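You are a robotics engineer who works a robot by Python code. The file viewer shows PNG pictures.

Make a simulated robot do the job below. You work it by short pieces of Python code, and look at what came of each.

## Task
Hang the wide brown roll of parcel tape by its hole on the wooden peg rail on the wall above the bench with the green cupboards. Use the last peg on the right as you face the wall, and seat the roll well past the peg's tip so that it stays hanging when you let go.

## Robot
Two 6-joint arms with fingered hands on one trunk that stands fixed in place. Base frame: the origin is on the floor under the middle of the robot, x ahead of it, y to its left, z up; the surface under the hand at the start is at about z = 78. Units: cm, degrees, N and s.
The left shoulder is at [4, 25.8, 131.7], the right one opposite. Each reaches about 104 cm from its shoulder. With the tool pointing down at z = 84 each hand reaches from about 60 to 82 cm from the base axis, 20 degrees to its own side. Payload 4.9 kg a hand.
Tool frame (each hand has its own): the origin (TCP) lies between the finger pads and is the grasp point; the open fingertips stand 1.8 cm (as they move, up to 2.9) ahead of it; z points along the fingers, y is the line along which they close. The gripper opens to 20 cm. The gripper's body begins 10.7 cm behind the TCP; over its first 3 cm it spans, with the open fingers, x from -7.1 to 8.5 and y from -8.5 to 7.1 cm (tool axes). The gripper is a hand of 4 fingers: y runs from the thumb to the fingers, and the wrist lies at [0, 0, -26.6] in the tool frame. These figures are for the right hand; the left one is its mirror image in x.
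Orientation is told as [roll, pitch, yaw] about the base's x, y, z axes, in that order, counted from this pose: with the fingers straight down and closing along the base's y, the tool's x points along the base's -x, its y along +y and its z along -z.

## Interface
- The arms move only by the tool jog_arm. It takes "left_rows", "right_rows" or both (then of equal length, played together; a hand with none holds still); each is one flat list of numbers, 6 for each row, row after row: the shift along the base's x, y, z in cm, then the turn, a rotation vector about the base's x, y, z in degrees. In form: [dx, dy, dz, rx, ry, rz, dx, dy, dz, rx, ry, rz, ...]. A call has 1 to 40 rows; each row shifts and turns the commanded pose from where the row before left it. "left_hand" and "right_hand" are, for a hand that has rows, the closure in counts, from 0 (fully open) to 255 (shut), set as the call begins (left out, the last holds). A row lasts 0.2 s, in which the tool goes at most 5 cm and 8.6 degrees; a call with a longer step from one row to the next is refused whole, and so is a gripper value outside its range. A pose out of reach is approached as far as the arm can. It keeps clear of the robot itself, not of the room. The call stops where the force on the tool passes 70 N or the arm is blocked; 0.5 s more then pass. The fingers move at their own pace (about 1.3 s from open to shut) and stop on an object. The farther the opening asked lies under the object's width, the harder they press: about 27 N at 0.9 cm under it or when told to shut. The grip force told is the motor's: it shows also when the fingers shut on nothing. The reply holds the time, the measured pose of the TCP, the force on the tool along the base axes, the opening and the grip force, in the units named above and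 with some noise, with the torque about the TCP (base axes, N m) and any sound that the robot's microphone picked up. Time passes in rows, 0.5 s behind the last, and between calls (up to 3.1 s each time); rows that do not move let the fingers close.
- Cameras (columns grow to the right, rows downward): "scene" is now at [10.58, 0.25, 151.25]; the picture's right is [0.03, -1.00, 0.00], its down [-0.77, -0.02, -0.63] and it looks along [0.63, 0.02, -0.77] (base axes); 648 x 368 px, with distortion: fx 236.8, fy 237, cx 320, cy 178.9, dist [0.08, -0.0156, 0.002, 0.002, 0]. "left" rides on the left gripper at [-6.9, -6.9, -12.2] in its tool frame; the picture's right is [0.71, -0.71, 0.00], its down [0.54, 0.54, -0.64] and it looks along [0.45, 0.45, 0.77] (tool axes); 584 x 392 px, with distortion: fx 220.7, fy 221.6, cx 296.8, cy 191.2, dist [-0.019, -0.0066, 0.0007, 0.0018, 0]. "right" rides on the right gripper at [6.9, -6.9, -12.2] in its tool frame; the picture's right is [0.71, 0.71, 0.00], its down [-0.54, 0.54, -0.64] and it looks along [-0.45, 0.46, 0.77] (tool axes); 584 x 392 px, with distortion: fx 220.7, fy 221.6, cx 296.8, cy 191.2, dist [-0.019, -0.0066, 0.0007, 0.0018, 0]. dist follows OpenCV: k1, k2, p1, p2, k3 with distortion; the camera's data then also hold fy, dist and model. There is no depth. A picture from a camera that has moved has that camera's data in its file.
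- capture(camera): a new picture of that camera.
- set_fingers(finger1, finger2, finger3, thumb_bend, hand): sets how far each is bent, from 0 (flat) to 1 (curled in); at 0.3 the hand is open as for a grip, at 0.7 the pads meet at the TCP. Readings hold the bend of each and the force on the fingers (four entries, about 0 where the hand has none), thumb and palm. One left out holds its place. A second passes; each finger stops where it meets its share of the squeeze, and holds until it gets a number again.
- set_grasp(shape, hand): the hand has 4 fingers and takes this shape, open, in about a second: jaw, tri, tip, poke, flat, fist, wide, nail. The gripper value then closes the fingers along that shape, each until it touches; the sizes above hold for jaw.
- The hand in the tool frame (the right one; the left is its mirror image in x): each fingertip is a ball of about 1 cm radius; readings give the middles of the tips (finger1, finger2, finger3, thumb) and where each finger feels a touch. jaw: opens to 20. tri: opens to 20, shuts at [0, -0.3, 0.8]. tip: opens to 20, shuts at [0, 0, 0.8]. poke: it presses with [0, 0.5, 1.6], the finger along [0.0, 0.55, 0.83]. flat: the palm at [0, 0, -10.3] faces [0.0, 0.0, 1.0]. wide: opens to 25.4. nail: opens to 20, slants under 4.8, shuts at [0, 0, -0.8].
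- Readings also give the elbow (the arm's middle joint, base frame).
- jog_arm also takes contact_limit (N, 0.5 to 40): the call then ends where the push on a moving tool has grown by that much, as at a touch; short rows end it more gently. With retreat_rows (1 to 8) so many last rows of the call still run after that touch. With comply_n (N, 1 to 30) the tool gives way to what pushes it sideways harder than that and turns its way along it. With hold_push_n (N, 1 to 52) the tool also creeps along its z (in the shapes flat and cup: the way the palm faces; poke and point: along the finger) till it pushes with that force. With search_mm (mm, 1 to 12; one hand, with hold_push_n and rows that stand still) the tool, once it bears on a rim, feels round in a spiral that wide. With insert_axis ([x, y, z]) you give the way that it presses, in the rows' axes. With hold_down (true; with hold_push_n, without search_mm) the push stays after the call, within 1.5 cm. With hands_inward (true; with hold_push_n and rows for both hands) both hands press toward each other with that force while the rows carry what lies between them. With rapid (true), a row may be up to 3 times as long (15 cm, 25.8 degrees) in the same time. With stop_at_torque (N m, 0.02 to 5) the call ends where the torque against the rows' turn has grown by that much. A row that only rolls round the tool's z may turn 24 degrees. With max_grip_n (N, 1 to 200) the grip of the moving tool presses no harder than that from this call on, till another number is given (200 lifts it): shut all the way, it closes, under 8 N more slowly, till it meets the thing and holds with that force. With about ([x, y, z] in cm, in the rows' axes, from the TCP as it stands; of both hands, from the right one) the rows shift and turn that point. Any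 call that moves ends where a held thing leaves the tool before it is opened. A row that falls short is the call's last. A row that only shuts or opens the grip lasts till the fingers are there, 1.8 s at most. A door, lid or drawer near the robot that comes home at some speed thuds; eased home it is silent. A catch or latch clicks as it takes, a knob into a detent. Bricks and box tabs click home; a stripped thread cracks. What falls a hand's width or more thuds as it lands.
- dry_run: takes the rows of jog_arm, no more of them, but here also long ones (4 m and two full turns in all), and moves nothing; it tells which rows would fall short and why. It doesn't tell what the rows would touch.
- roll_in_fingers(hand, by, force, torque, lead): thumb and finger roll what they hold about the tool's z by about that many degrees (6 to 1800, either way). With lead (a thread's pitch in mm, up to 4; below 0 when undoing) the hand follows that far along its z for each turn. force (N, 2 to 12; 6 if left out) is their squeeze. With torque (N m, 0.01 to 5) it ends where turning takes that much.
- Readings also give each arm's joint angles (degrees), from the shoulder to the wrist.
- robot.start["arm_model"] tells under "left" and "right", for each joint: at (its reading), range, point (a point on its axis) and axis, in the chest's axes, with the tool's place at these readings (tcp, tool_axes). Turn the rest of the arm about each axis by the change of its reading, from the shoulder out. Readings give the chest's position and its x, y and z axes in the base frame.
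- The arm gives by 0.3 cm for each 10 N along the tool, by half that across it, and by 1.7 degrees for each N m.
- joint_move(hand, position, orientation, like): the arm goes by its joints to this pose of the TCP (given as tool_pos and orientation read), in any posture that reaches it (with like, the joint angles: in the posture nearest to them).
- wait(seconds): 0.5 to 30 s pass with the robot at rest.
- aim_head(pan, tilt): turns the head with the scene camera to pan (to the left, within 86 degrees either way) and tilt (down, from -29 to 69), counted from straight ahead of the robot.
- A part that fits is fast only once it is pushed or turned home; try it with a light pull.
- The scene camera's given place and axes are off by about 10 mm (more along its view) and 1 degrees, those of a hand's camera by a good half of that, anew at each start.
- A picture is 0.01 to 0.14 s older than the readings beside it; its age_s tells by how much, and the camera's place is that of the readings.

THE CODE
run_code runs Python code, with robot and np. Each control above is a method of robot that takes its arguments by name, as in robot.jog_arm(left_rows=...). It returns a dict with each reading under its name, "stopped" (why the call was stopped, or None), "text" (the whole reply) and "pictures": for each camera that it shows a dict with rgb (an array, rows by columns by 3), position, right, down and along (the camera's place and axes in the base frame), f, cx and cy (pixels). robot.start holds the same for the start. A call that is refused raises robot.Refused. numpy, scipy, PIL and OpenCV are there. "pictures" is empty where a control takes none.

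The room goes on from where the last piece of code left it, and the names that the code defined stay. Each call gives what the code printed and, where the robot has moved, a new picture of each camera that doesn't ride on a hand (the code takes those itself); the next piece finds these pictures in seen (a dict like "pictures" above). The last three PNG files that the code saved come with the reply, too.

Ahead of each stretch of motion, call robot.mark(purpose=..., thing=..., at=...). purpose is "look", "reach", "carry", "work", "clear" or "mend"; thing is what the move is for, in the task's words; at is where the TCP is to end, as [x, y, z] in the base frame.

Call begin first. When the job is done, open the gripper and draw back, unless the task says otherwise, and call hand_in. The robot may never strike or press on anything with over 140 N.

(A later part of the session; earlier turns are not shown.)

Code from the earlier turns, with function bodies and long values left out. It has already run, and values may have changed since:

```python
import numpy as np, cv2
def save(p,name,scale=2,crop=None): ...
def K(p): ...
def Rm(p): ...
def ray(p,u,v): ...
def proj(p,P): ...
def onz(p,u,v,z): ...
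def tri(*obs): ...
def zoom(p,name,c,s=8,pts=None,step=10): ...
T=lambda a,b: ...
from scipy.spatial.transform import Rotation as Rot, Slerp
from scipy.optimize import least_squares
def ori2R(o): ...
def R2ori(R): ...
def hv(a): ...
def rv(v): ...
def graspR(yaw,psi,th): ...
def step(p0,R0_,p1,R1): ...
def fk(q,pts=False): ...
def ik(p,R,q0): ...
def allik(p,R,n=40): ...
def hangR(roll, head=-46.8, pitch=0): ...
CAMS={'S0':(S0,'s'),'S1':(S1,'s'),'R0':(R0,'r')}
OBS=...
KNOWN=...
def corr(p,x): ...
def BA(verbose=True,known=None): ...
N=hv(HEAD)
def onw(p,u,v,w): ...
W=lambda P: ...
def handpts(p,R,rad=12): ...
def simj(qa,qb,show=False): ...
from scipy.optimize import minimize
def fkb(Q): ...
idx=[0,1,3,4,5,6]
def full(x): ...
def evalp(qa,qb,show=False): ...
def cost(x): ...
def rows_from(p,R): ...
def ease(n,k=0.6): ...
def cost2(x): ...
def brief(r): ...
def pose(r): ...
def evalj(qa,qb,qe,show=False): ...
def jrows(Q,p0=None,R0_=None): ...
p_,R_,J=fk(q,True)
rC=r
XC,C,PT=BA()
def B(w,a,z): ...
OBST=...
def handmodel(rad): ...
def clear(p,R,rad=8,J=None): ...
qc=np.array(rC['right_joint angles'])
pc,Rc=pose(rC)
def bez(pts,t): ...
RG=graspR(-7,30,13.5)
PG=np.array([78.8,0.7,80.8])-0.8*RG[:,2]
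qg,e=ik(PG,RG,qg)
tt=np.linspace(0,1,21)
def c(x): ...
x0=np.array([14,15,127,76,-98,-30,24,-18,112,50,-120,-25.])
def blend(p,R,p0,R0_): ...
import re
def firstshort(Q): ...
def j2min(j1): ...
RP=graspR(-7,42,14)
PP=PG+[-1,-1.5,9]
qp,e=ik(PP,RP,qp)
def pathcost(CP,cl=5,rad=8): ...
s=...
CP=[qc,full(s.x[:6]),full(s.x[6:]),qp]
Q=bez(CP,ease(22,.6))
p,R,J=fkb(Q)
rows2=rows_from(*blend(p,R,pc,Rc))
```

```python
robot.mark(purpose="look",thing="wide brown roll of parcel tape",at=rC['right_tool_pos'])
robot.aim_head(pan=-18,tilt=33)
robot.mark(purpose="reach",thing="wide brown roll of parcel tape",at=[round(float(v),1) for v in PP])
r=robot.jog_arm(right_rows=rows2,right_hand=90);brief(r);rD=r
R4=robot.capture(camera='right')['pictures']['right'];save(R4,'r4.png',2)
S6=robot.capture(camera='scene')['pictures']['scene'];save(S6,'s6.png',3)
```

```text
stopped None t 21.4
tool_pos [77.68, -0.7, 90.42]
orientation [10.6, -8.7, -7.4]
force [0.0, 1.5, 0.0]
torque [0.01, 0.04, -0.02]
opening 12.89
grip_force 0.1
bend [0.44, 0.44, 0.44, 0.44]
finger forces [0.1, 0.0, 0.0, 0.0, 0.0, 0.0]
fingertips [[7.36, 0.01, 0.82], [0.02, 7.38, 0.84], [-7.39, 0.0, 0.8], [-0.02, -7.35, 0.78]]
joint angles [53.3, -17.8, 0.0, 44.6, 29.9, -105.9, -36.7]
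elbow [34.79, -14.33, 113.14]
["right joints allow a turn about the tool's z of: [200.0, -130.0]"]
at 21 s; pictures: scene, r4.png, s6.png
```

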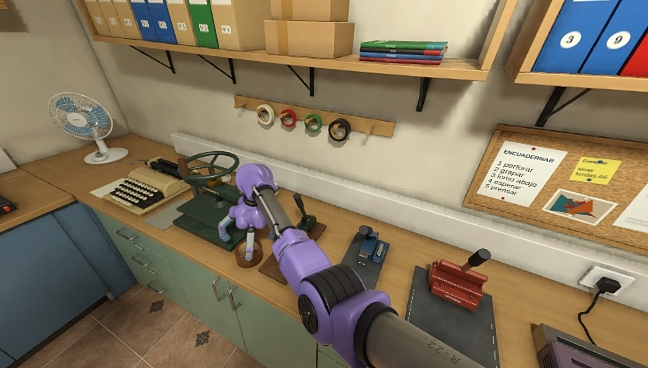

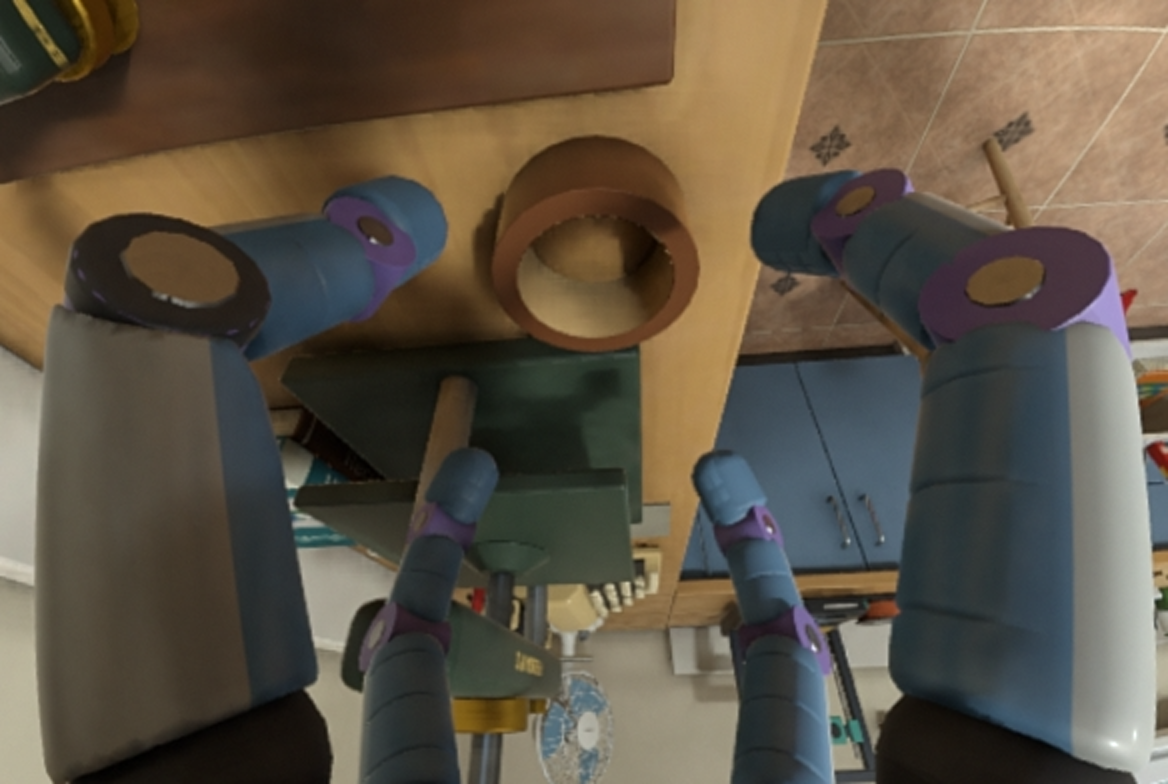

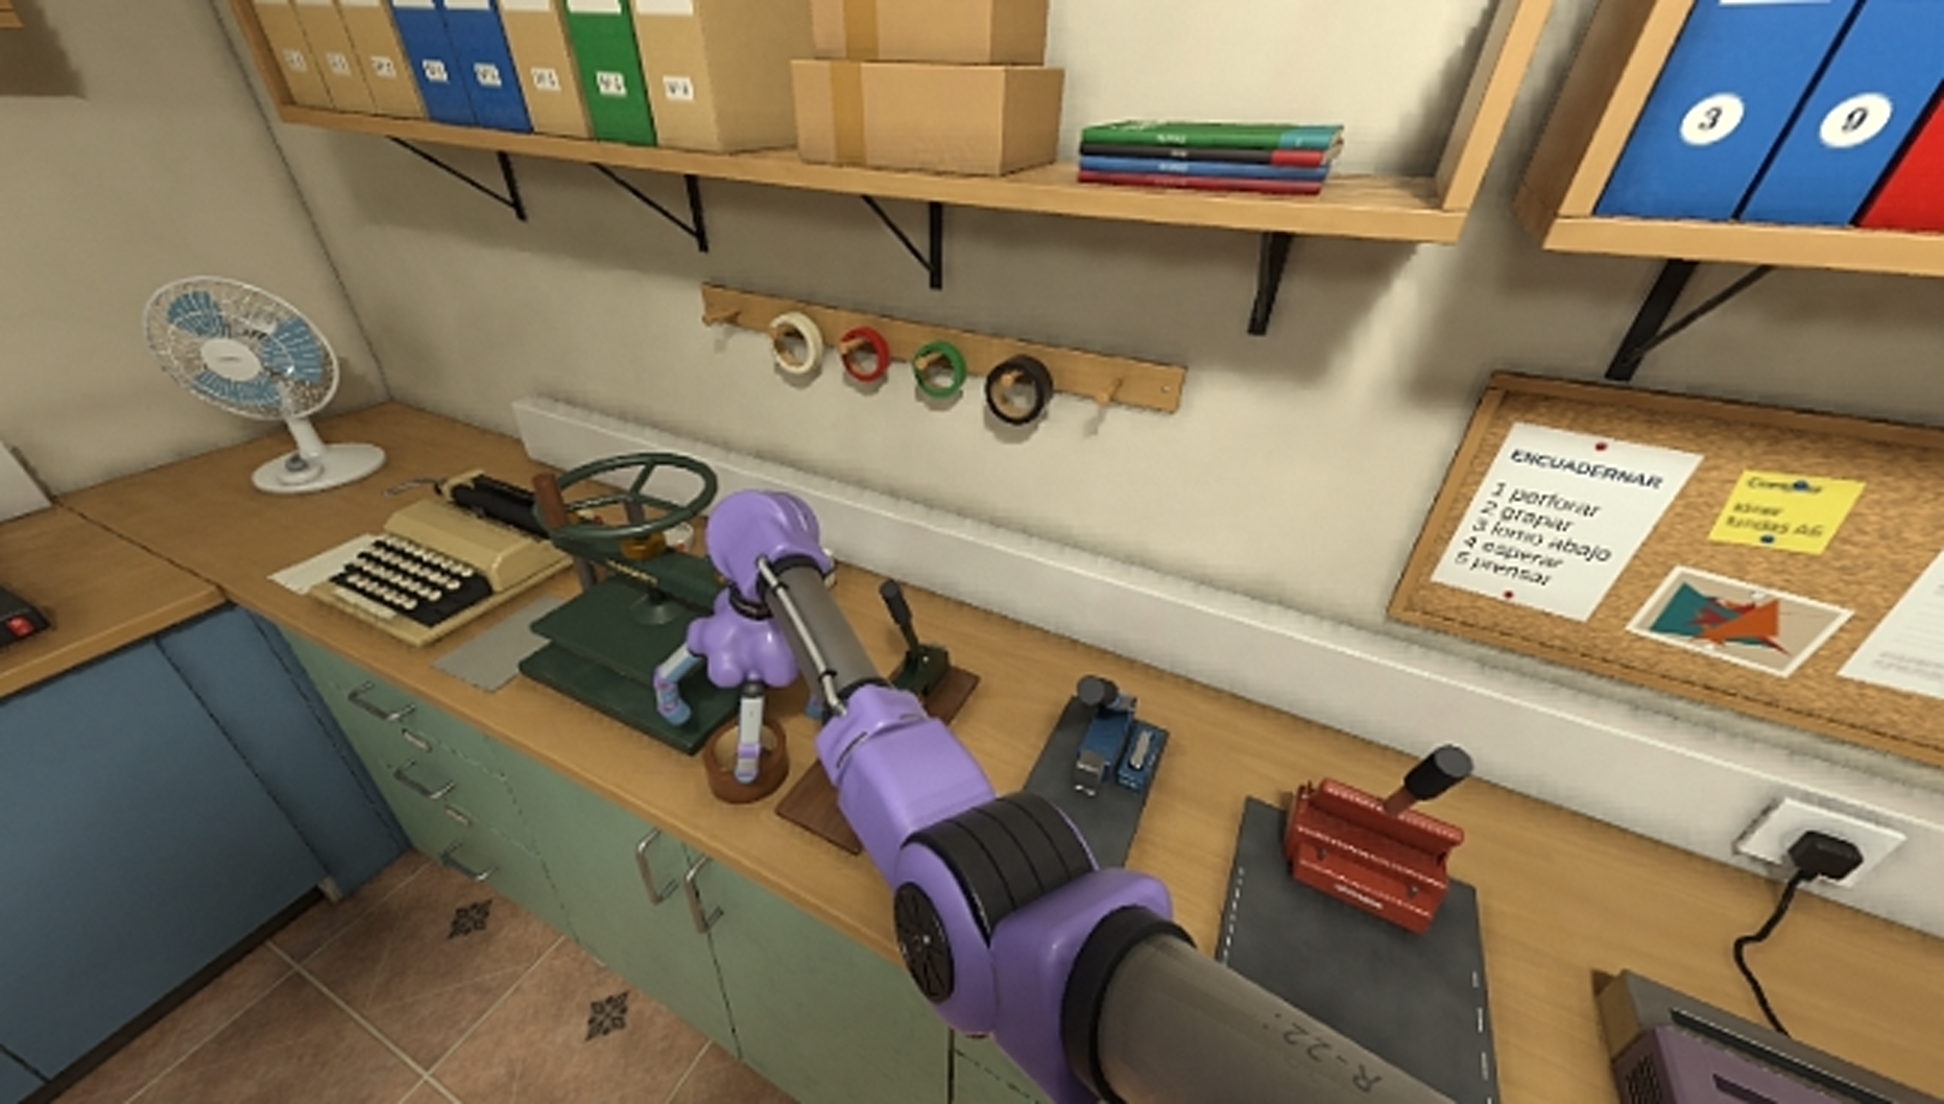

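```python
zoom(R4,'a.png',(230,25,370,190),7)
pD,RDm=pose(rD);tipsD=np.array(rD['right_fingertips'])@RDm.T+pD
R4c=corr(R4,XC[6:])
zoom(R4,'b.png',(140,70,440,270),4,pts=proj(R4c,tipsD))
print(proj(R4c,tipsD),proj(R4,tipsD))
```

```text
[[387.86 121.11]
 [355.29 236.93]
 [235.01 237.  ]
 [203.76 120.5 ]] [[384.51 107.59]
 [355.25 225.41]
 [238.07 226.11]
 [208.57 108.53]]
at 21 s; pictures: a.png, b.png
```

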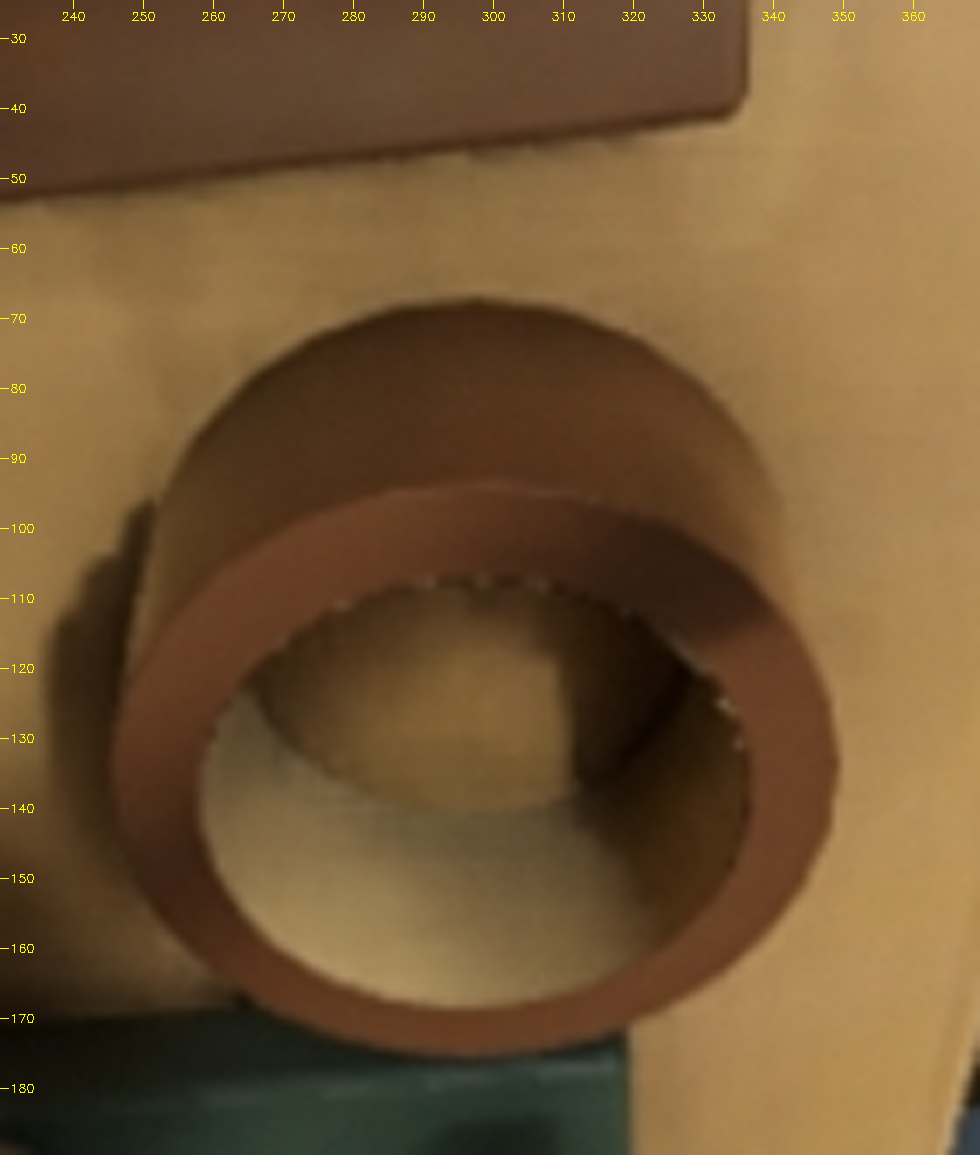

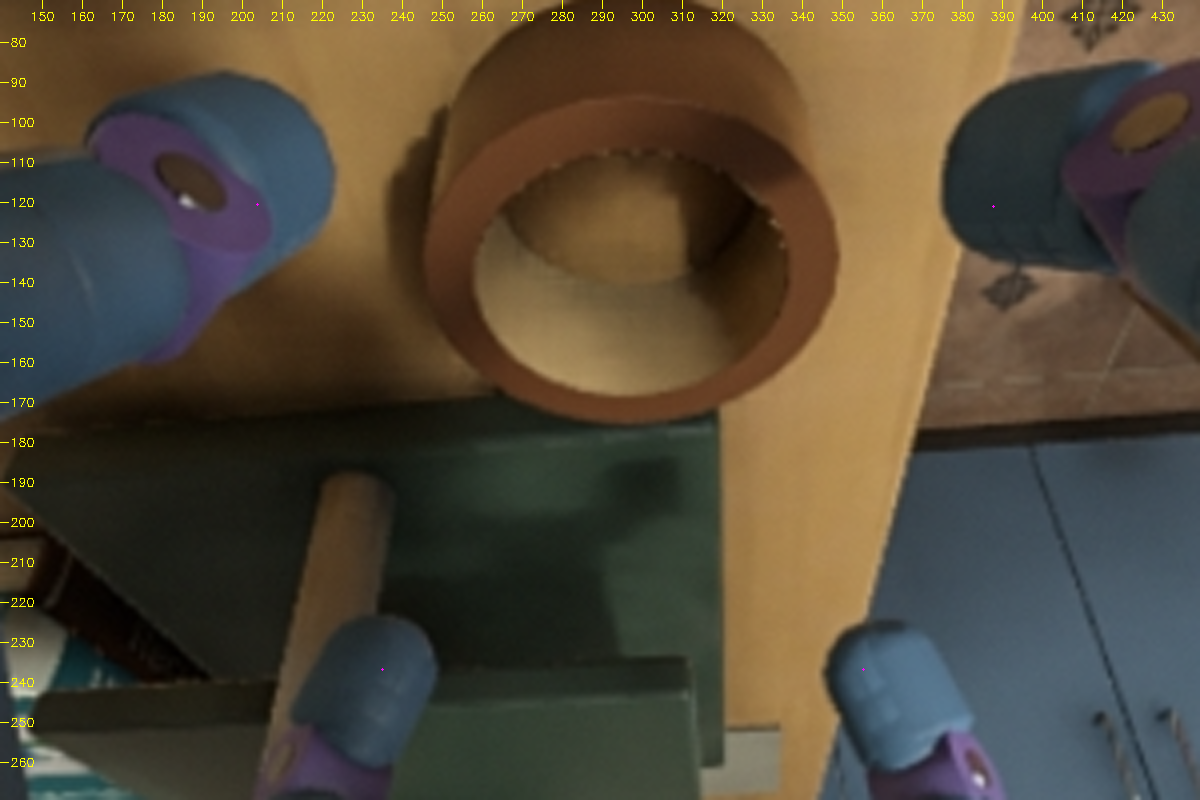

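```python
CAMS.update({'R4':(R4,'r'),'S6':(S6,'s')})
OBS['b1']['R4']=(336,41);OBS['pb']['R4']=(141.5,190.5);OBS['roll']['R4']=(297.3,141.5)
OBS['b1']['S6']=(258.5,269.7)
KNOWN=[k for k in KNOWN if k[0]!='R0']+[('R4',tipsD[0],(393,115),4),('R4',tipsD[1],(359.5,238),2),('R4',tipsD[2],(235,237),2),('R4',tipsD[3],(204,113),4)]
XC,C,PT=BA(False);print(XC,PT['roll'],PT['b1'],W(PT['peg']),W(PT['root']))
E={'R4':dict(to=[(245.5,135),(349.3,134),(298,93.3),(297,175.5),(262,106.5),(335,107.5),(262,165.5),(335,163.5)],ti=[(258,138),(337,138),(298,107.3),(297,168.7),(270,116),(327,117.5),(270,160),(325,159)],bo=[(298,67.3),(275,73),(320,72.8),(260,84.5),(335,85)],bi=[(297,140.7),(277,135),(316,135)]),
'R1':dict(to=[(215.3,29),(258.5,29),(238,11.3),(237,46.3)],ti=[(221,29.5),(254.2,29.5),(238,16.3),(237,42.6)],bi=[(235,26.8)]),
'S0':dict(to=[(306.5,158),(331,157.5),(318.8,148)],ti=[(309.7,157),(328,157),(318.8,150),(318.8,163.7)],bo=[(318.8,173)])}
def f(x):
    r=[]
    for c,d in E.items():
        for k,pts in d.items():
            for uv in pts:
                P=onz(C[c],*uv,x[2] if k[0]=='t' else x[3]);r.append((np.linalg.norm(P[:2]-x[:2])-(x[4] if k[1]=='o' else x[5]))*{'R4':1,'R1':.6,'S0':.4}[c])
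    return r
s=least_squares(f,[79,.7,82.8,78,4.9,3.8]);print(s.x,np.round(s.fun,2))
ROLL=s.x
```

```text
[ 0.73  0.32  1.28 -0.53 -0.71  0.95 -0.14 -1.02  0.55  0.44 -0.36  0.4 ] [79.3   0.91 82.08] [71.27 -1.62 79.23] [ 95.9   29.21 119.94] [103.48  29.33 119.8 ]
[79.08  0.75 82.51 77.97  4.96  3.77] [ 0.02 -0.02  0.09 -0.01 -0.02 -0.08  0.03  0.12  0.04  0.02  0.05  0.01
  0.08  0.   -0.03 -0.05  0.01 -0.04 -0.01 -0.03  0.01 -0.04 -0.12 -0.06
  0.   -0.1  -0.    0.03 -0.02  0.01 -0.02 -0.    0.17  0.08 -0.09  0.03
  0.03 -0.1   0.03  0.06 -0.07]
at 21 s; pictures: none, as the robot has not moved
```

```python
RG=graspR(-7,32,13.5);PG=np.array([79.1,0.75,80.75])-0.8*RG[:,2];qg,e=ik(PG,RG,qg);print(PG,qg,e)
t=ease(9,.8)
lat=1-(1-np.minimum(t/0.75,1))**2
p=pD+np.c_[lat*(PG-pD)[0],lat*(PG-pD)[1],t*(PG-pD)[2]]
R=Slerp([0,1],Rot.from_matrix([RDm,RG]))(t).as_matrix()
q=np.array(rD['right_joint angles'])
for i in range(len(t)):
    q,e=ik(p[i],R[i],q);T_=np.array(rD['right_fingertips'])@R[i].T+p[i]
    print(p[i],q[[0,1,3]],'m',round(q[1]-j2min(q[0]),1),'gap',np.linalg.norm(T_[:,:2]-ROLL[:2],axis=1)-6.0,'z',T_[:,2])
rows3=rows_from(p,R);d=robot.dry_run(right_rows=rows3)['text'];print(d)
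if d.startswith('every'):
    robot.mark(purpose="reach",thing="wide brown roll of parcel tape",at=[round(float(v),1) for v in PG])
    r=robot.jog_arm(right_rows=rows3);brief(r);rE=r
    R5=robot.capture(camera='right')['pictures']['right'];save(R5,'r5.png',2)
```

```text
[78.94  0.65 81.53] [ 63.76 -17.59   0.    13.03  17.39 -76.61 -45.11] 9.815532502329953e-14
[77.68 -0.7  90.42] [ 53.37 -17.84  44.64] m 1.0 gap [ 2.48 -0.07  0.4   2.74] z [88.51 90.94 90.76 88.33]
[77.83 -0.54 90.01] [ 53.75 -17.88  43.36] m 1.1 gap [2.32 0.08 0.48 2.56] z [88.09 90.52 90.36 87.93]
[78.1  -0.25 89.19] [ 54.51 -17.92  40.81] m 1.2 gap [2.04 0.36 0.66 2.23] z [87.25 89.68 89.56 87.14]
[78.42  0.09 88.05] [ 55.57 -17.96  37.26] m 1.4 gap [1.73 0.7  0.88 1.85] z [86.08 88.5  88.45 86.03]
[78.7   0.39 86.69] [ 56.82 -17.96  33.08] m 1.6 gap [1.46 1.02 1.09 1.52] z [84.69 87.1  87.12 84.71]
[78.88  0.58 85.26] [ 58.1  -17.92  28.72] m 1.9 gap [1.3  1.23 1.24 1.32] z [83.22 85.63 85.73 83.32]
[78.94  0.65 83.9 ] [ 59.26 -17.85  24.67] m 2.2 gap [1.23 1.3  1.29 1.26] z [81.83 84.23 84.4  82.  ]
[78.94  0.65 82.76] [ 60.46 -17.75  20.84] m 2.5 gap [1.22 1.3  1.29 1.27] z [80.65 83.05 83.29 80.89]
[78.94  0.65 81.94] [ 62.05 -17.66  16.76] m 3.0 gap [1.22 1.3  1.29 1.27] z [79.82 82.22 82.49 80.09]
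[78.94  0.65 81.53] [ 63.76 -17.59  13.03] m 3.4 gap [1.21 1.31 1.29 1.27] z [79.4  81.79 82.09 79.69]
rows 9 max step 1.46 0.44
every row is in reach
right fingertips at the last pose, as now bent (base frame): [[71.8, 1.7, 79.4], [79.8, 8.0, 81.9], [86.2, -0.3, 82.1], [78.2, -6.5, 79.7]]
stopped None t 23.7
tool_pos [78.72, 0.66, 81.58]
orientation [8.8, -10.4, -8.2]
force [-0.2, -0.3, 0.0]
torque [-0.01, 0.0, 0.02]
opening 12.89
grip_force 0.0
bend [0.44, 0.44, 0.44, 0.44]
finger forces [0.1, 0.0, 0.0, 0.0, 0.1, 0.0]
fingertips [[7.36, 0.01, 0.82], [0.02, 7.38, 0.84], [-7.39, 0.0, 0.8], [-0.02, -7.35, 0.78]]
joint angles [60.6, -17.6, 0.0, 18.6, 18.0, -79.6, -44.3]
elbow [36.35, -14.42, 117.25]
["right joints allow a turn about the tool's z of: [220.0, -120.0]"]
at 24 s; pictures: scene, r5.png
```

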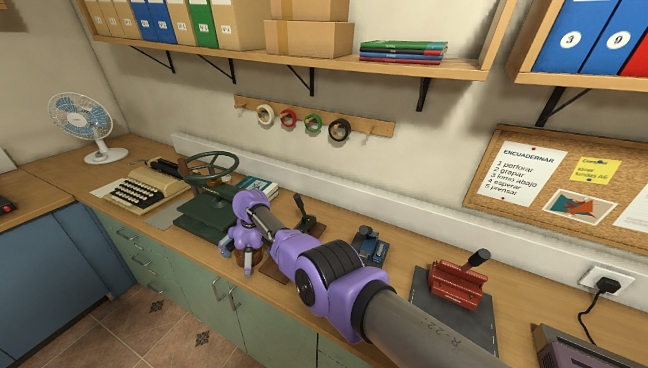

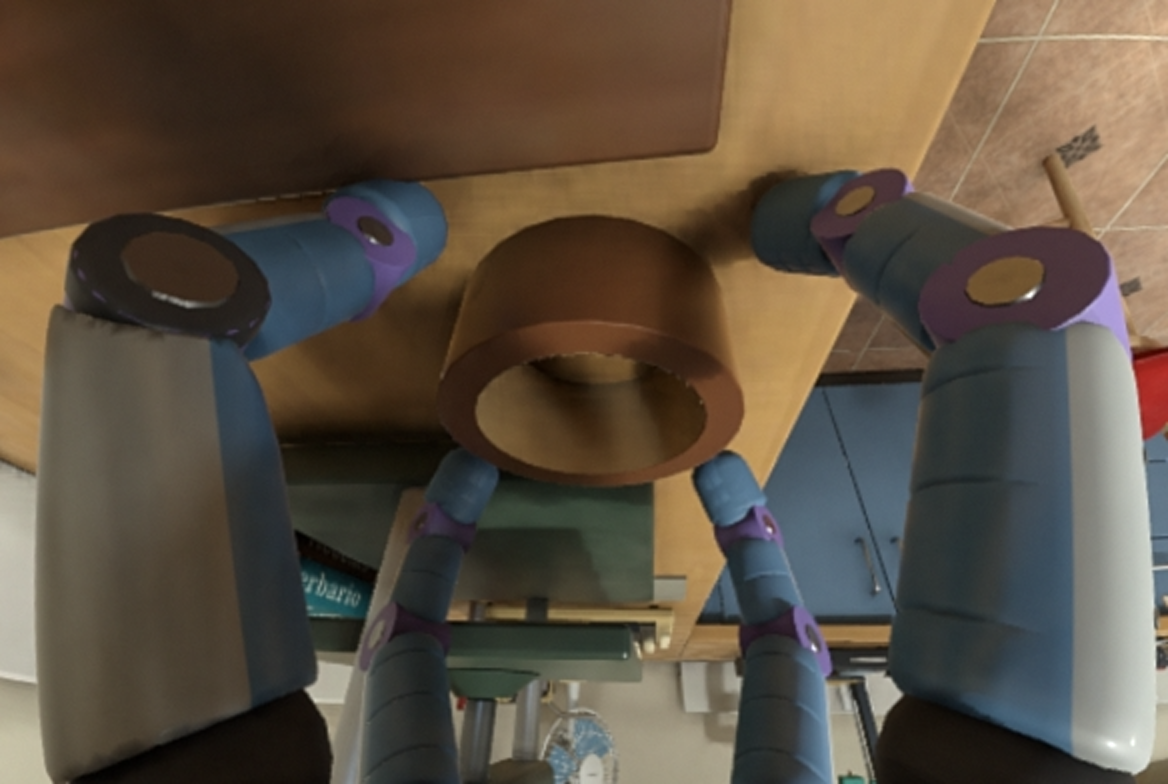

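```python
C['R5']=corr(R5,XC[6:])
def circ(c,ax,r,n=48):
    ax=np.array(ax,float)/np.linalg.norm(ax);u=np.cross(ax,[1,0.1,0]);u/=np.linalg.norm(u);v=np.cross(ax,u);a=np.arange(n)*2*np.pi/n
    return c+r*(np.outer(np.cos(a),u)+np.outer(np.sin(a),v))
pts=np.vstack([circ([*ROLL[:2],ROLL[2]],[0,0,1],ROLL[4]),circ([*ROLL[:2],ROLL[2]],[0,0,1],ROLL[5]),circ([*ROLL[:2],ROLL[3]],[0,0,1],ROLL[4])])
zoom(R5,'a.png',(200,90,400,270),6,pts=proj(C['R5'],pts))
pE,RE=pose(rE);print(np.array(rE['right_fingertips'])@RE.T+pE)
```

```text
[[71.72  1.81 79.46]
 [79.71  8.02 81.87]
 [86.07 -0.28 82.14]
 [78.06 -6.46 79.72]]
at 24 s; pictures: a.png
```

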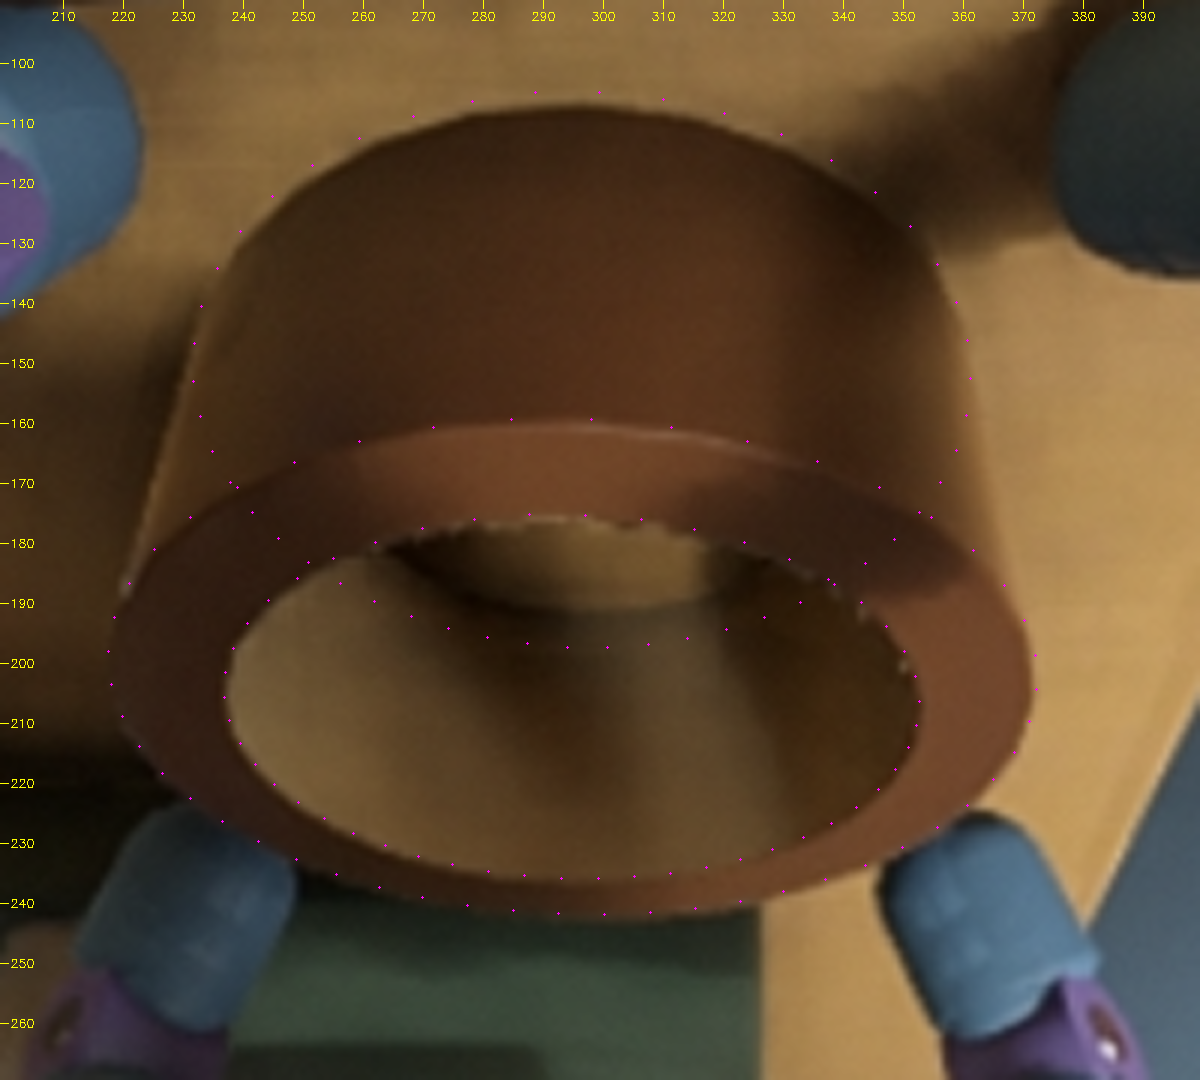

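```python
robot.mark(purpose="reach",thing="wide brown roll of parcel tape",at=[78.8,0.7,81.4])
r=robot.jog_arm(right_rows=[0,0,-0.1,0,0,0, 0,0,-0.1,0,0,0]+[0]*6*3,right_hand=255,max_grip_n=18);brief(r);rF=r
R6=robot.capture(camera='right')['pictures']['right'];save(R6,'r6.png',2)
```

```text
stopped None t 25.2
tool_pos [78.72, 0.66, 81.33]
orientation [8.4, -10.5, -8.0]
force [-0.8, 0.2, -0.6]
torque [0.01, 0.04, 0.01]
opening 9.29
grip_force 6.1
bend [0.51, 0.51, 0.5, 0.52]
finger forces [2.0, 1.6, 0.2, 0.1, 2.2, 0.1]
fingertips [[5.67, -0.01, 0.95], [0.05, 5.75, 0.88], [-5.98, -0.01, 0.75], [-0.03, -5.54, 0.92]]
joint angles [62.8, -17.7, 0.0, 14.5, 17.2, -77.3, -44.6]
elbow [37.42, -14.59, 118.42]
["right joints allow a turn about the tool's z of: [210.0, -120.0]"]
at 25 s; pictures: scene, r6.png
```

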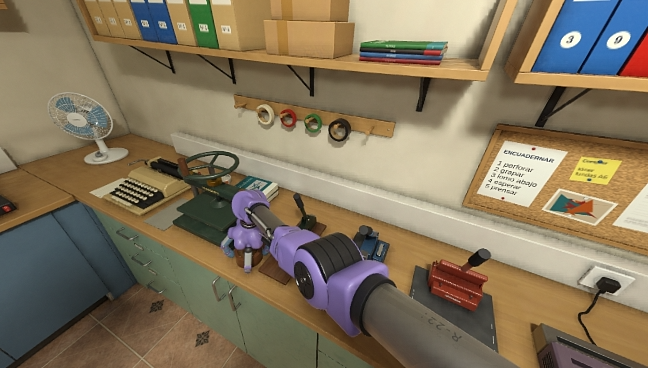

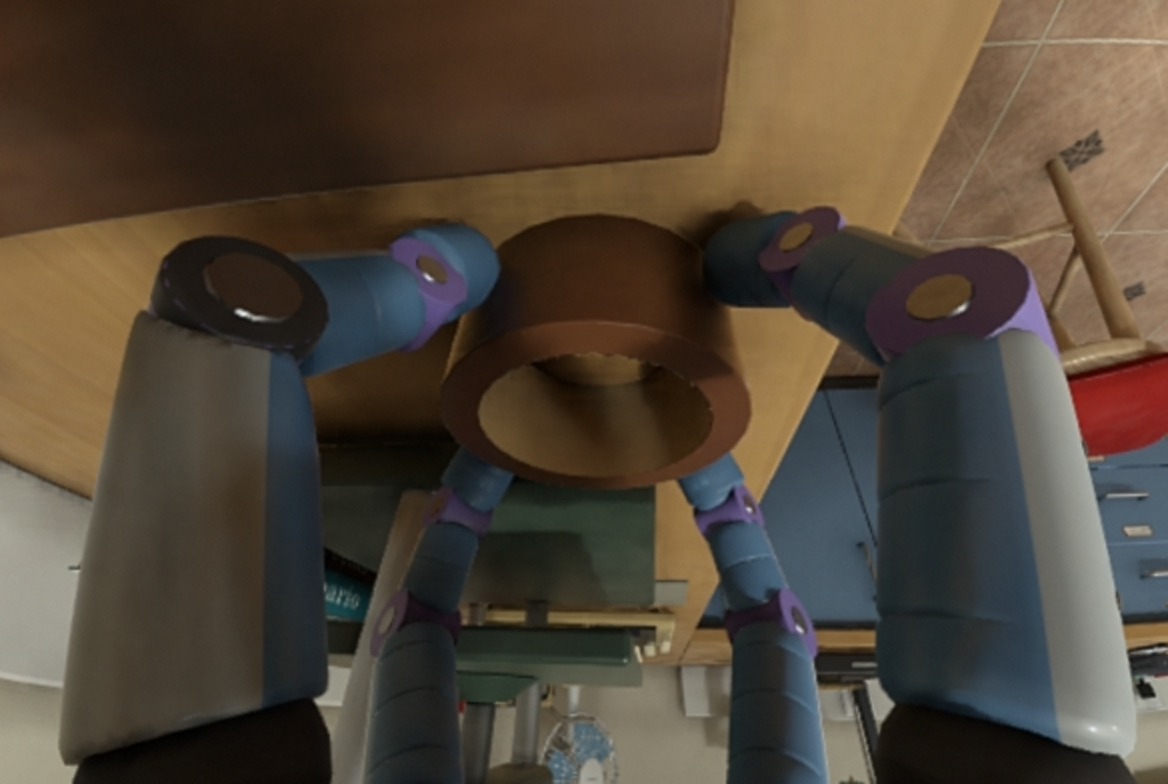

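```python
r=robot.wait(seconds=0.6);brief(r);rF=r
R6=robot.capture(camera='right')['pictures']['right'];save(R6,'r6.png',2)
```

```text
stopped None t 25.8
tool_pos [78.71, 0.66, 81.31]
orientation [8.4, -10.5, -8.0]
force [0.1, -0.1, -0.4]
torque [-0.02, 0.03, 0.02]
opening 9.11
grip_force 17.9
bend [0.52, 0.52, 0.51, 0.52]
finger forces [15.0, 15.6, 14.8, 0.0, 15.5, 0.0]
fingertips [[5.58, 0.01, 0.85], [0.07, 5.56, 0.79], [-5.68, -0.04, 0.8], [0.03, -5.48, 0.84]]
joint angles [62.8, -17.7, 0.0, 14.4, 17.1, -77.3, -44.6]
elbow [37.42, -14.59, 118.42]
[]
at 26 s; pictures: scene, r6.png
```

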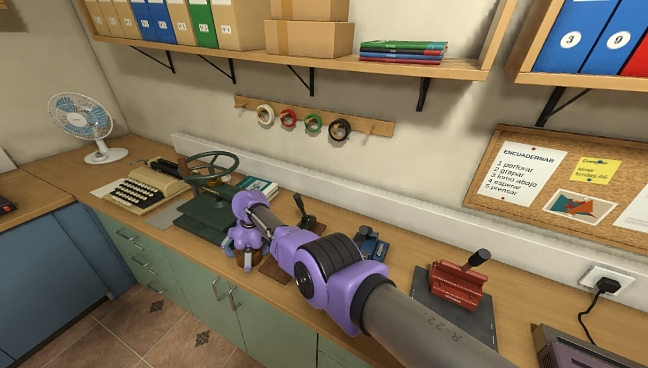

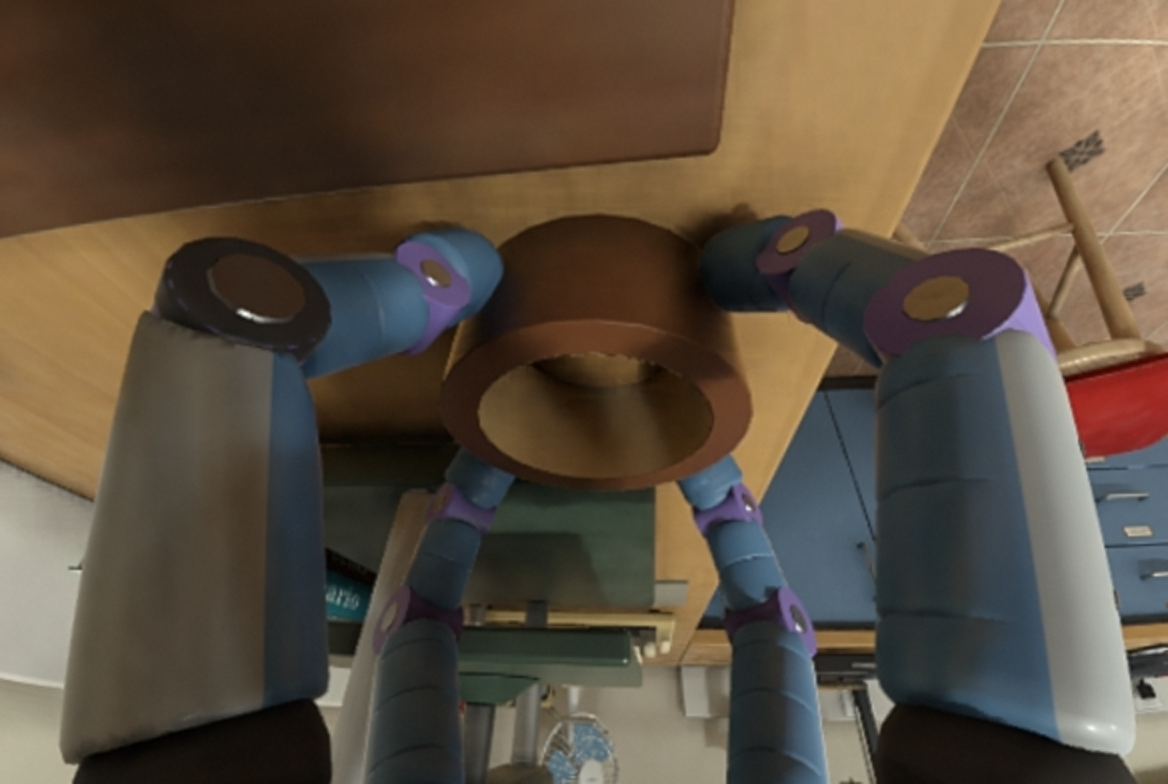

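```python
pF,RF=pose(rF);qF=np.array(rF['right_joint angles'])
HR=4.5
cT=RF.T@(np.array([79.05,0.75,82.5-HR/2])-pF);aT=RF.T@np.array([0,0,-1.]);print(cT,aT)
PEG=np.array([95.9,29.25,119.9])
def hangpose(w,a,z,roll=0,cT=cT,aT=aT):
    # roll axis along N, camera below
    up=np.array([-1,1,0.])/2**.5;up=up-(up@aT)*aT;up/=np.linalg.norm(up)
    Mt=np.c_[aT,up,np.cross(aT,up)];U=rv(N*roll)@np.array([0,0,1.]);Mb=np.c_[N,U,np.cross(N,U)]
    R=Mb@Mt.T;return B(w,a,z)-R@cT,R
for w,z in ((87,119.5),(101,119.5),(101,116.7),(84,116.5)):
    p_,R_=hangpose(w,PEG[1],z);q,e=ik(p_,R_,[48,5,0,58,-56,-54,37]);print(p_,R_[:,2],q,round(e,2),fk(q,True)[2][[3,5]])
PH,RH=hangpose(86.5,PEG[1],119.5);qH,e=ik(PH,RH,[48,5,0,58,-56,-54,37])
OBST.update({'peg':(B(96.5,29.25,119.9),B(104,29.25,119.9),1.1),'black':(B(99,42.5,116.8),B(102,42.5,116.8),5.3),'peg2':(B(96.5,42.5,119.9),B(104,42.5,119.9),1.1),'green':(B(96.5,55.7,119.9),B(104,55.7,119.9),1.1),'shelf':(B(84,-20,143),B(84,100,143),2)})
_hm=handmodel
def handmodel(rad): return np.vstack([_hm(rad),[*cT,5.5]])
PL_=pF+[-0.6,-1.0,7.5];RL_=graspR(-7,40,13.5);qL,e=ik(PL_,RL_,qp);print('lift',qL,qL[1]-j2min(qL[0]))
qHn,_=ik(PH-4*N,RH,qH)
def cps(x): return [qL,qL+x[6]*dL,full(x[:6]),qH+x[7]*(qHn-qH),qH]
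dL=ik(PL_+[-.3,-1,4],rv(hv(-40)*2)@RL_,qL)[0]-qL
x1=np.r_[((qL+qH)/2)[idx],2,1]
s=minimize(lambda x:pathcost(cps(x),5,5.6)+1e-3*((x-x1)**2).sum(),x1,bounds=[(None,None)]*6+[(.7,5),(.7,4)],method='SLSQP',options=dict(maxiter=80,eps=.02))
print(s.x)
Q=bez(cps(s.x),np.linspace(0,1,15));p,R,J=fkb(Q)
for i in range(0,len(Q)):
    c_=clear(p[i],R[i],5.6,J[i]);print(Q[i].round(),p[i],R[i][:,2],'m',round(Q[i,1]-j2min(Q[i,0]),1),{k:round(float(v),1) for k,v in c_.items() if v<10})
```

```text
[-0.13 -0.03  1.11] [ 0.18 -0.14  0.97]
[ 81.05 -40.98 119.18] [ 0.66 -0.72  0.23] [ 30.07  -4.84   0.    82.06 -77.67 -54.17  41.69] 0.0 [[ 25.47 -22.7  101.08]
 [ 63.54 -21.96 113.06]]
[ 90.83 -51.   119.18] [ 0.66 -0.72  0.23] [ 47.7    5.49   0.    52.66 -81.44 -50.15  57.4 ] 0.0 [[ 33.68 -29.42 109.04]
 [ 73.32 -31.98 113.06]]
[ 90.83 -51.   116.38] [ 0.66 -0.72  0.23] [ 47.26   5.35   0.    49.41 -85.21 -50.8   62.91] 0.0 [[ 33.51 -29.33 108.81]
 [ 73.32 -31.98 110.26]]
[ 78.96 -38.83 116.18] [ 0.66 -0.72  0.23] [ 25.56  -7.77   0.    84.13 -82.91 -54.24  45.04] 0.0 [[ 22.91 -20.81  99.68]
 [ 61.44 -19.82 110.06]]
lift [  54.27  -18.01    0.     40.67   26.9  -101.3   -37.96] 1.03251021256634
[ 77.35 -21.53  60.11  27.41 -95.31  -5.92   2.18   2.03]
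[  54.  -18.    0.   41.   27. -101.  -38.] [78.11 -0.34 88.81] [ 0.18  0.15 -0.97] m 1.0 {'eye': 6.0, 'pillar': 5.3, 'beam': 4.2, 'bench': 4.2}
[  54.  -18.    0.   46.   29. -105.  -36.] [78.71 -0.69 92.04] [ 0.21  0.17 -0.96] m 0.9 {'eye': 5.7, 'pillar': 5.6, 'beam': 5.4, 'bench': 7.5}
[  54.  -18.    0.   51.   30. -107.  -32.] [80.18 -1.04 96.2 ] [ 0.28  0.17 -0.95] m 0.9 {'eye': 5.9, 'pillar': 6.0, 'beam': 5.2}
[  55.  -18.    0.   55.   28. -106.  -28.] [ 82.1   -1.81 100.6 ] [ 0.37  0.16 -0.92] m 0.9 {'eye': 4.4, 'pillar': 5.0, 'beam': 4.8, 'wheel': 9.3}
[  55.  -18.    0.   58.   23. -104.  -22.] [ 84.2   -3.38 104.77] [ 0.47  0.12 -0.87] m 1.0 {'eye': 4.4, 'pillar': 5.6, 'beam': 6.0, 'wheel': 7.9}
[  55.  -18.    0.   62.   16. -100.  -16.] [ 86.23  -6.04 108.39] [ 0.58  0.05 -0.82] m 1.0 {'eye': 5.1, 'pillar': 8.1, 'beam': 8.6, 'wheel': 8.2}
[ 54. -18.   0.  66.   7. -95.  -8.] [ 87.9   -9.94 111.32] [ 0.67 -0.06 -0.74] m 1.0 {'eye': 5.8}
[ 52. -18.   0.  69.  -5. -89.  -1.] [ 88.83 -14.97 113.59] [ 0.74 -0.21 -0.64] m 1.0 {'eye': 6.7}
[ 48. -17.   0.  73. -18. -82.   7.] [ 88.71 -20.71 115.32] [ 0.78 -0.37 -0.51] m 1.0 {'eye': 8.2}
[ 44. -16.   0.  77. -32. -75.  15.] [ 87.43 -26.44 116.71] [ 0.78 -0.52 -0.36] m 1.1 {'eye': 5.8, 'black': 7.2, 'peg2': 9.4}
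[ 39. -14.   0.  80. -46. -69.  22.] [ 85.27 -31.36 117.84] [ 0.74 -0.64 -0.19] m 1.2 {'eye': 4.7, 'black': 5.5, 'peg2': 7.4}
[ 35. -12.   0.  83. -59. -63.  29.] [ 82.86 -34.99 118.69] [ 0.71 -0.71 -0.03] m 1.6 {'eye': 5.9, 'peg': 7.1, 'black': 6.2, 'peg2': 8.1}
[ 31. -10.   0.  85. -70. -58.  35.] [ 80.93 -37.35 119.14] [ 0.68 -0.73  0.11] m 2.5 {'eye': 8.1, 'peg': 5.8, 'black': 7.6, 'peg2': 9.7}
[ 29.  -8.   0.  85. -76. -55.  39.] [ 80.07 -38.97 119.22] [ 0.66 -0.72  0.2 ] m 4.2 {'eye': 9.3, 'peg': 5.0, 'black': 8.3}
[ 30.  -5.   0.  83. -78. -54.  41.] [ 80.71 -40.62 119.18] [ 0.66 -0.72  0.23] m 6.9 {'eye': 9.7, 'blue': 8.9, 'peg': 3.4, 'black': 7.6}
at 26 s; pictures: none, as the robot has not moved
```

```python
PH,RH=hangpose(85,PEG[1],120.3);qH,e=ik(PH,RH,qH);qHn,_=ik(PH-4*N,RH,qH)
x1=s.x.copy();x1[7]=1
s=minimize(lambda x:pathcost(cps(x),5.5,5.6)+1e-3*((x-x1)**2).sum(),x1,bounds=[(None,None)]*6+[(.7,5),(0,4)],method='SLSQP',options=dict(maxiter=80,eps=.02))
Q=bez(cps(s.x),np.linspace(0,1,201));p,R,J=fkb(Q)
t=np.linspace(0,1,31)[:-1]
pl=pF+np.c_[t**2*(PL_-pF)[0],t**2*(PL_-pF)[1],t*(PL_-pF)[2]];Rl=Slerp([0,1],Rot.from_matrix([RF,RL_]))(t**2).as_matrix()
pa_=np.vstack([pl,p]);Ra_=np.concatenate([Rl,R])
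def retime(p,R,n,k=.85):
    ds=np.maximum(np.linalg.norm(np.diff(p,axis=0),axis=1)/5,np.degrees(Rot.from_matrix(R[1:]@R[:-1].transpose(0,2,1)).magnitude())/8.6)+1e-6
    S=np.r_[0,np.cumsum(ds)];u=np.linspace(0,1,n+1);v=np.minimum(1,np.minimum(u+.04,1.04-u)/.22);v=np.r_[0,np.cumsum((v[1:]+v[:-1])/2)];u=v/v[-1]*S[-1];u[-1]=S[-1]
    return np.stack([np.interp(u,S,p[:,i]) for i in range(3)],1),Slerp(S,Rot.from_matrix(R))(u).as_matrix()
p,R=retime(pa_,Ra_,30)
q=qF
for i in range(len(p)):
    q,e=ik(p[i],R[i],q+[0,0,0,2,0,0,0]);J=fk(q,True)[2];c_=clear(p[i],R[i],5.6,J)
    if i%2==0: print(q.round(),p[i],W(p[i]).round(),'m',round(q[1]-j2min(q[0]),1),{k:round(float(v),1) for k,v in c_.items() if v<8})
rows4=rows_from(p,R);d=robot.dry_run(right_rows=rows4)['text'];print(d)
```

```text
[ 61. -18.   0.  17.  17. -79. -44.] [78.71  0.66 81.31] [54. 57. 81.] m 2.7 {'pillar': 4.5, 'beam': 4.8, 'bench': -3.2}
[ 57. -18.   0.  28.  20. -87. -42.] [78.65  0.56 83.67] [55. 57. 84.] m 1.5 {'eye': 7.9, 'pillar': 4.6, 'beam': 3.8, 'bench': -0.9}
[ 55. -18.   0.  39.  26. -99. -39.] [78.22 -0.16 88.09] [55. 56. 88.] m 1.0 {'eye': 6.2, 'pillar': 5.2, 'beam': 4.0, 'bench': 3.5}
[  54.  -18.    0.   49.   31. -107.  -34.] [79.17 -0.55 94.43] [56. 56. 94.] m 0.9 {'eye': 6.2, 'pillar': 6.4, 'beam': 5.5}
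[  56.  -18.    0.   55.   31. -109.  -28.] [ 81.37  -1.17 101.12] [ 58.  57. 101.] m 1.0 {'eye': 4.9, 'pillar': 5.8, 'beam': 5.6}
[  56.  -18.    0.   60.   25. -107.  -21.] [ 83.73  -3.4  106.34] [ 61.  58. 106.] m 1.0 {'eye': 5.3, 'pillar': 7.0, 'beam': 7.5}
[  55.  -18.    0.   64.   18. -103.  -14.] [ 85.5  -6.6 109.3] [ 64.  57. 109.] m 1.0 {'eye': 5.8}
[ 54. -18.   0.  67.   9. -99.  -8.] [ 86.77 -10.47 111.19] [ 68.  55. 111.] m 1.0 {'eye': 5.9}
[ 52. -17.   0.  70.  -1. -94.  -2.] [ 87.48 -14.87 112.54] [ 72.  52. 113.] m 1.0 {'eye': 6.1}
[ 49. -17.   0.  73. -12. -89.   4.] [ 87.55 -19.66 113.67] [ 75.  49. 114.] m 1.1 {'eye': 7.2}
[ 45. -16.   0.  77. -23. -83.  10.] [ 86.89 -24.63 114.8 ] [ 78.  45. 115.] m 1.1 {'eye': 7.0}
[ 41. -15.   0.  80. -36. -76.  17.] [ 85.42 -29.47 116.08] [ 81.  41. 116.] m 1.0 {'eye': 5.4, 'black': 6.5}
[ 37. -13.   0.  83. -50. -69.  24.] [ 83.23 -33.76 117.57] [ 82.  36. 118.] m 1.1 {'eye': 5.6, 'black': 6.1}
[ 32. -11.   0.  85. -65. -62.  31.] [ 80.88 -36.73 118.98] [ 83.  32. 119.] m 1.6 {'eye': 7.7, 'peg': 6.4, 'black': 7.7}
[ 29.  -9.   0.  87. -74. -56.  36.] [ 79.49 -38.22 119.76] [ 83.  30. 120.] m 2.6 {'peg': 6.0}
[ 28.  -7.   0.  86. -78. -54.  39.] [ 79.66 -39.55 119.98] [ 84.  29. 120.] m 4.9 {'peg': 4.9}
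rows 30 max step 3.54 6.09
every row is in reach
right fingertips at the last pose, as now bent (base frame): [[83.8, -38.1, 116.4], [82.5, -36.8, 124.0], [76.7, -42.2, 124.1], [78.1, -43.4, 116.5]]
at 26 s; pictures: scene
```

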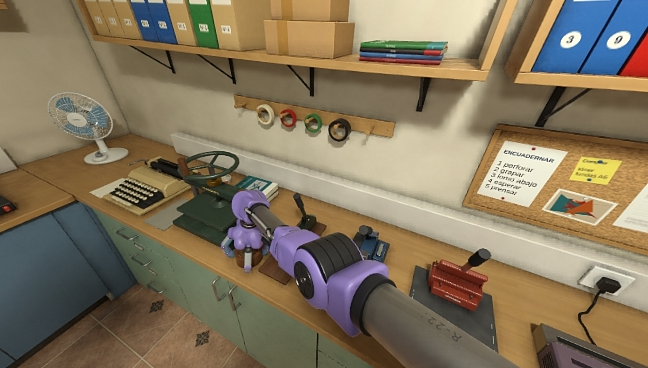

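```python
hub,e=tri((C['S0'],298,66),(C['S1'],178,194),(C['R3'],281,77.5));print(W(hub),e)
rw=np.linalg.norm(np.cross(hub-ray(C['R3'],242,77.5)[0],ray(C['R3'],242,77.5)[1]));print('wheel radius',rw)
Hm=handmodel(5.6);ring=circ(hub,[0,0,1],rw)
mn=min((np.linalg.norm((Hm[:,:3]@R[i].T+p[i])[:,None]-ring[None],axis=2)-Hm[:,3:4]).min() for i in range(len(p)));print('wheel clearance',mn)
if mn>3.5 and d.startswith('every'):
    robot.mark(purpose="carry",thing="wide brown roll of parcel tape",at=[round(float(v),1) for v in PH])
    r=robot.jog_arm(right_rows=rows4);brief(r);rG=r
    R7=robot.capture(camera='right')['pictures']['right'];save(R7,'r7.png',2)
    S7=robot.capture(camera='scene')['pictures']['scene'];save(S7,'s7.png',3)
```

```text
[ 64.76  80.97 106.86] [0.13, 0.04, 0.13]
wheel radius 10.630018274482273
wheel clearance 7.159037229941221
stopped None t 32.4
tool_pos [79.86, -39.42, 119.98]
orientation [108.6, -43.0, -150.3]
force [0.3, 0.2, -0.8]
torque [0.0, 0.0, 0.02]
opening 9.15
grip_force 18.3
bend [0.52, 0.52, 0.51, 0.52]
finger forces [16.5, 16.4, 15.2, 0.0, 17.6, 0.1]
fingertips [[5.58, 0.01, 0.85], [0.14, 5.46, 0.84], [-5.72, -0.1, 0.78], [0.03, -5.48, 0.84]]
joint angles [28.6, -7.0, 0.0, 85.3, -78.4, -54.2, 39.5]
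elbow [24.57, -20.96, 100.54]
["right joints allow a turn about the tool's z of: [130.0, -210.0]"]
at 32 s; pictures: scene, r7.png, s7.png
```

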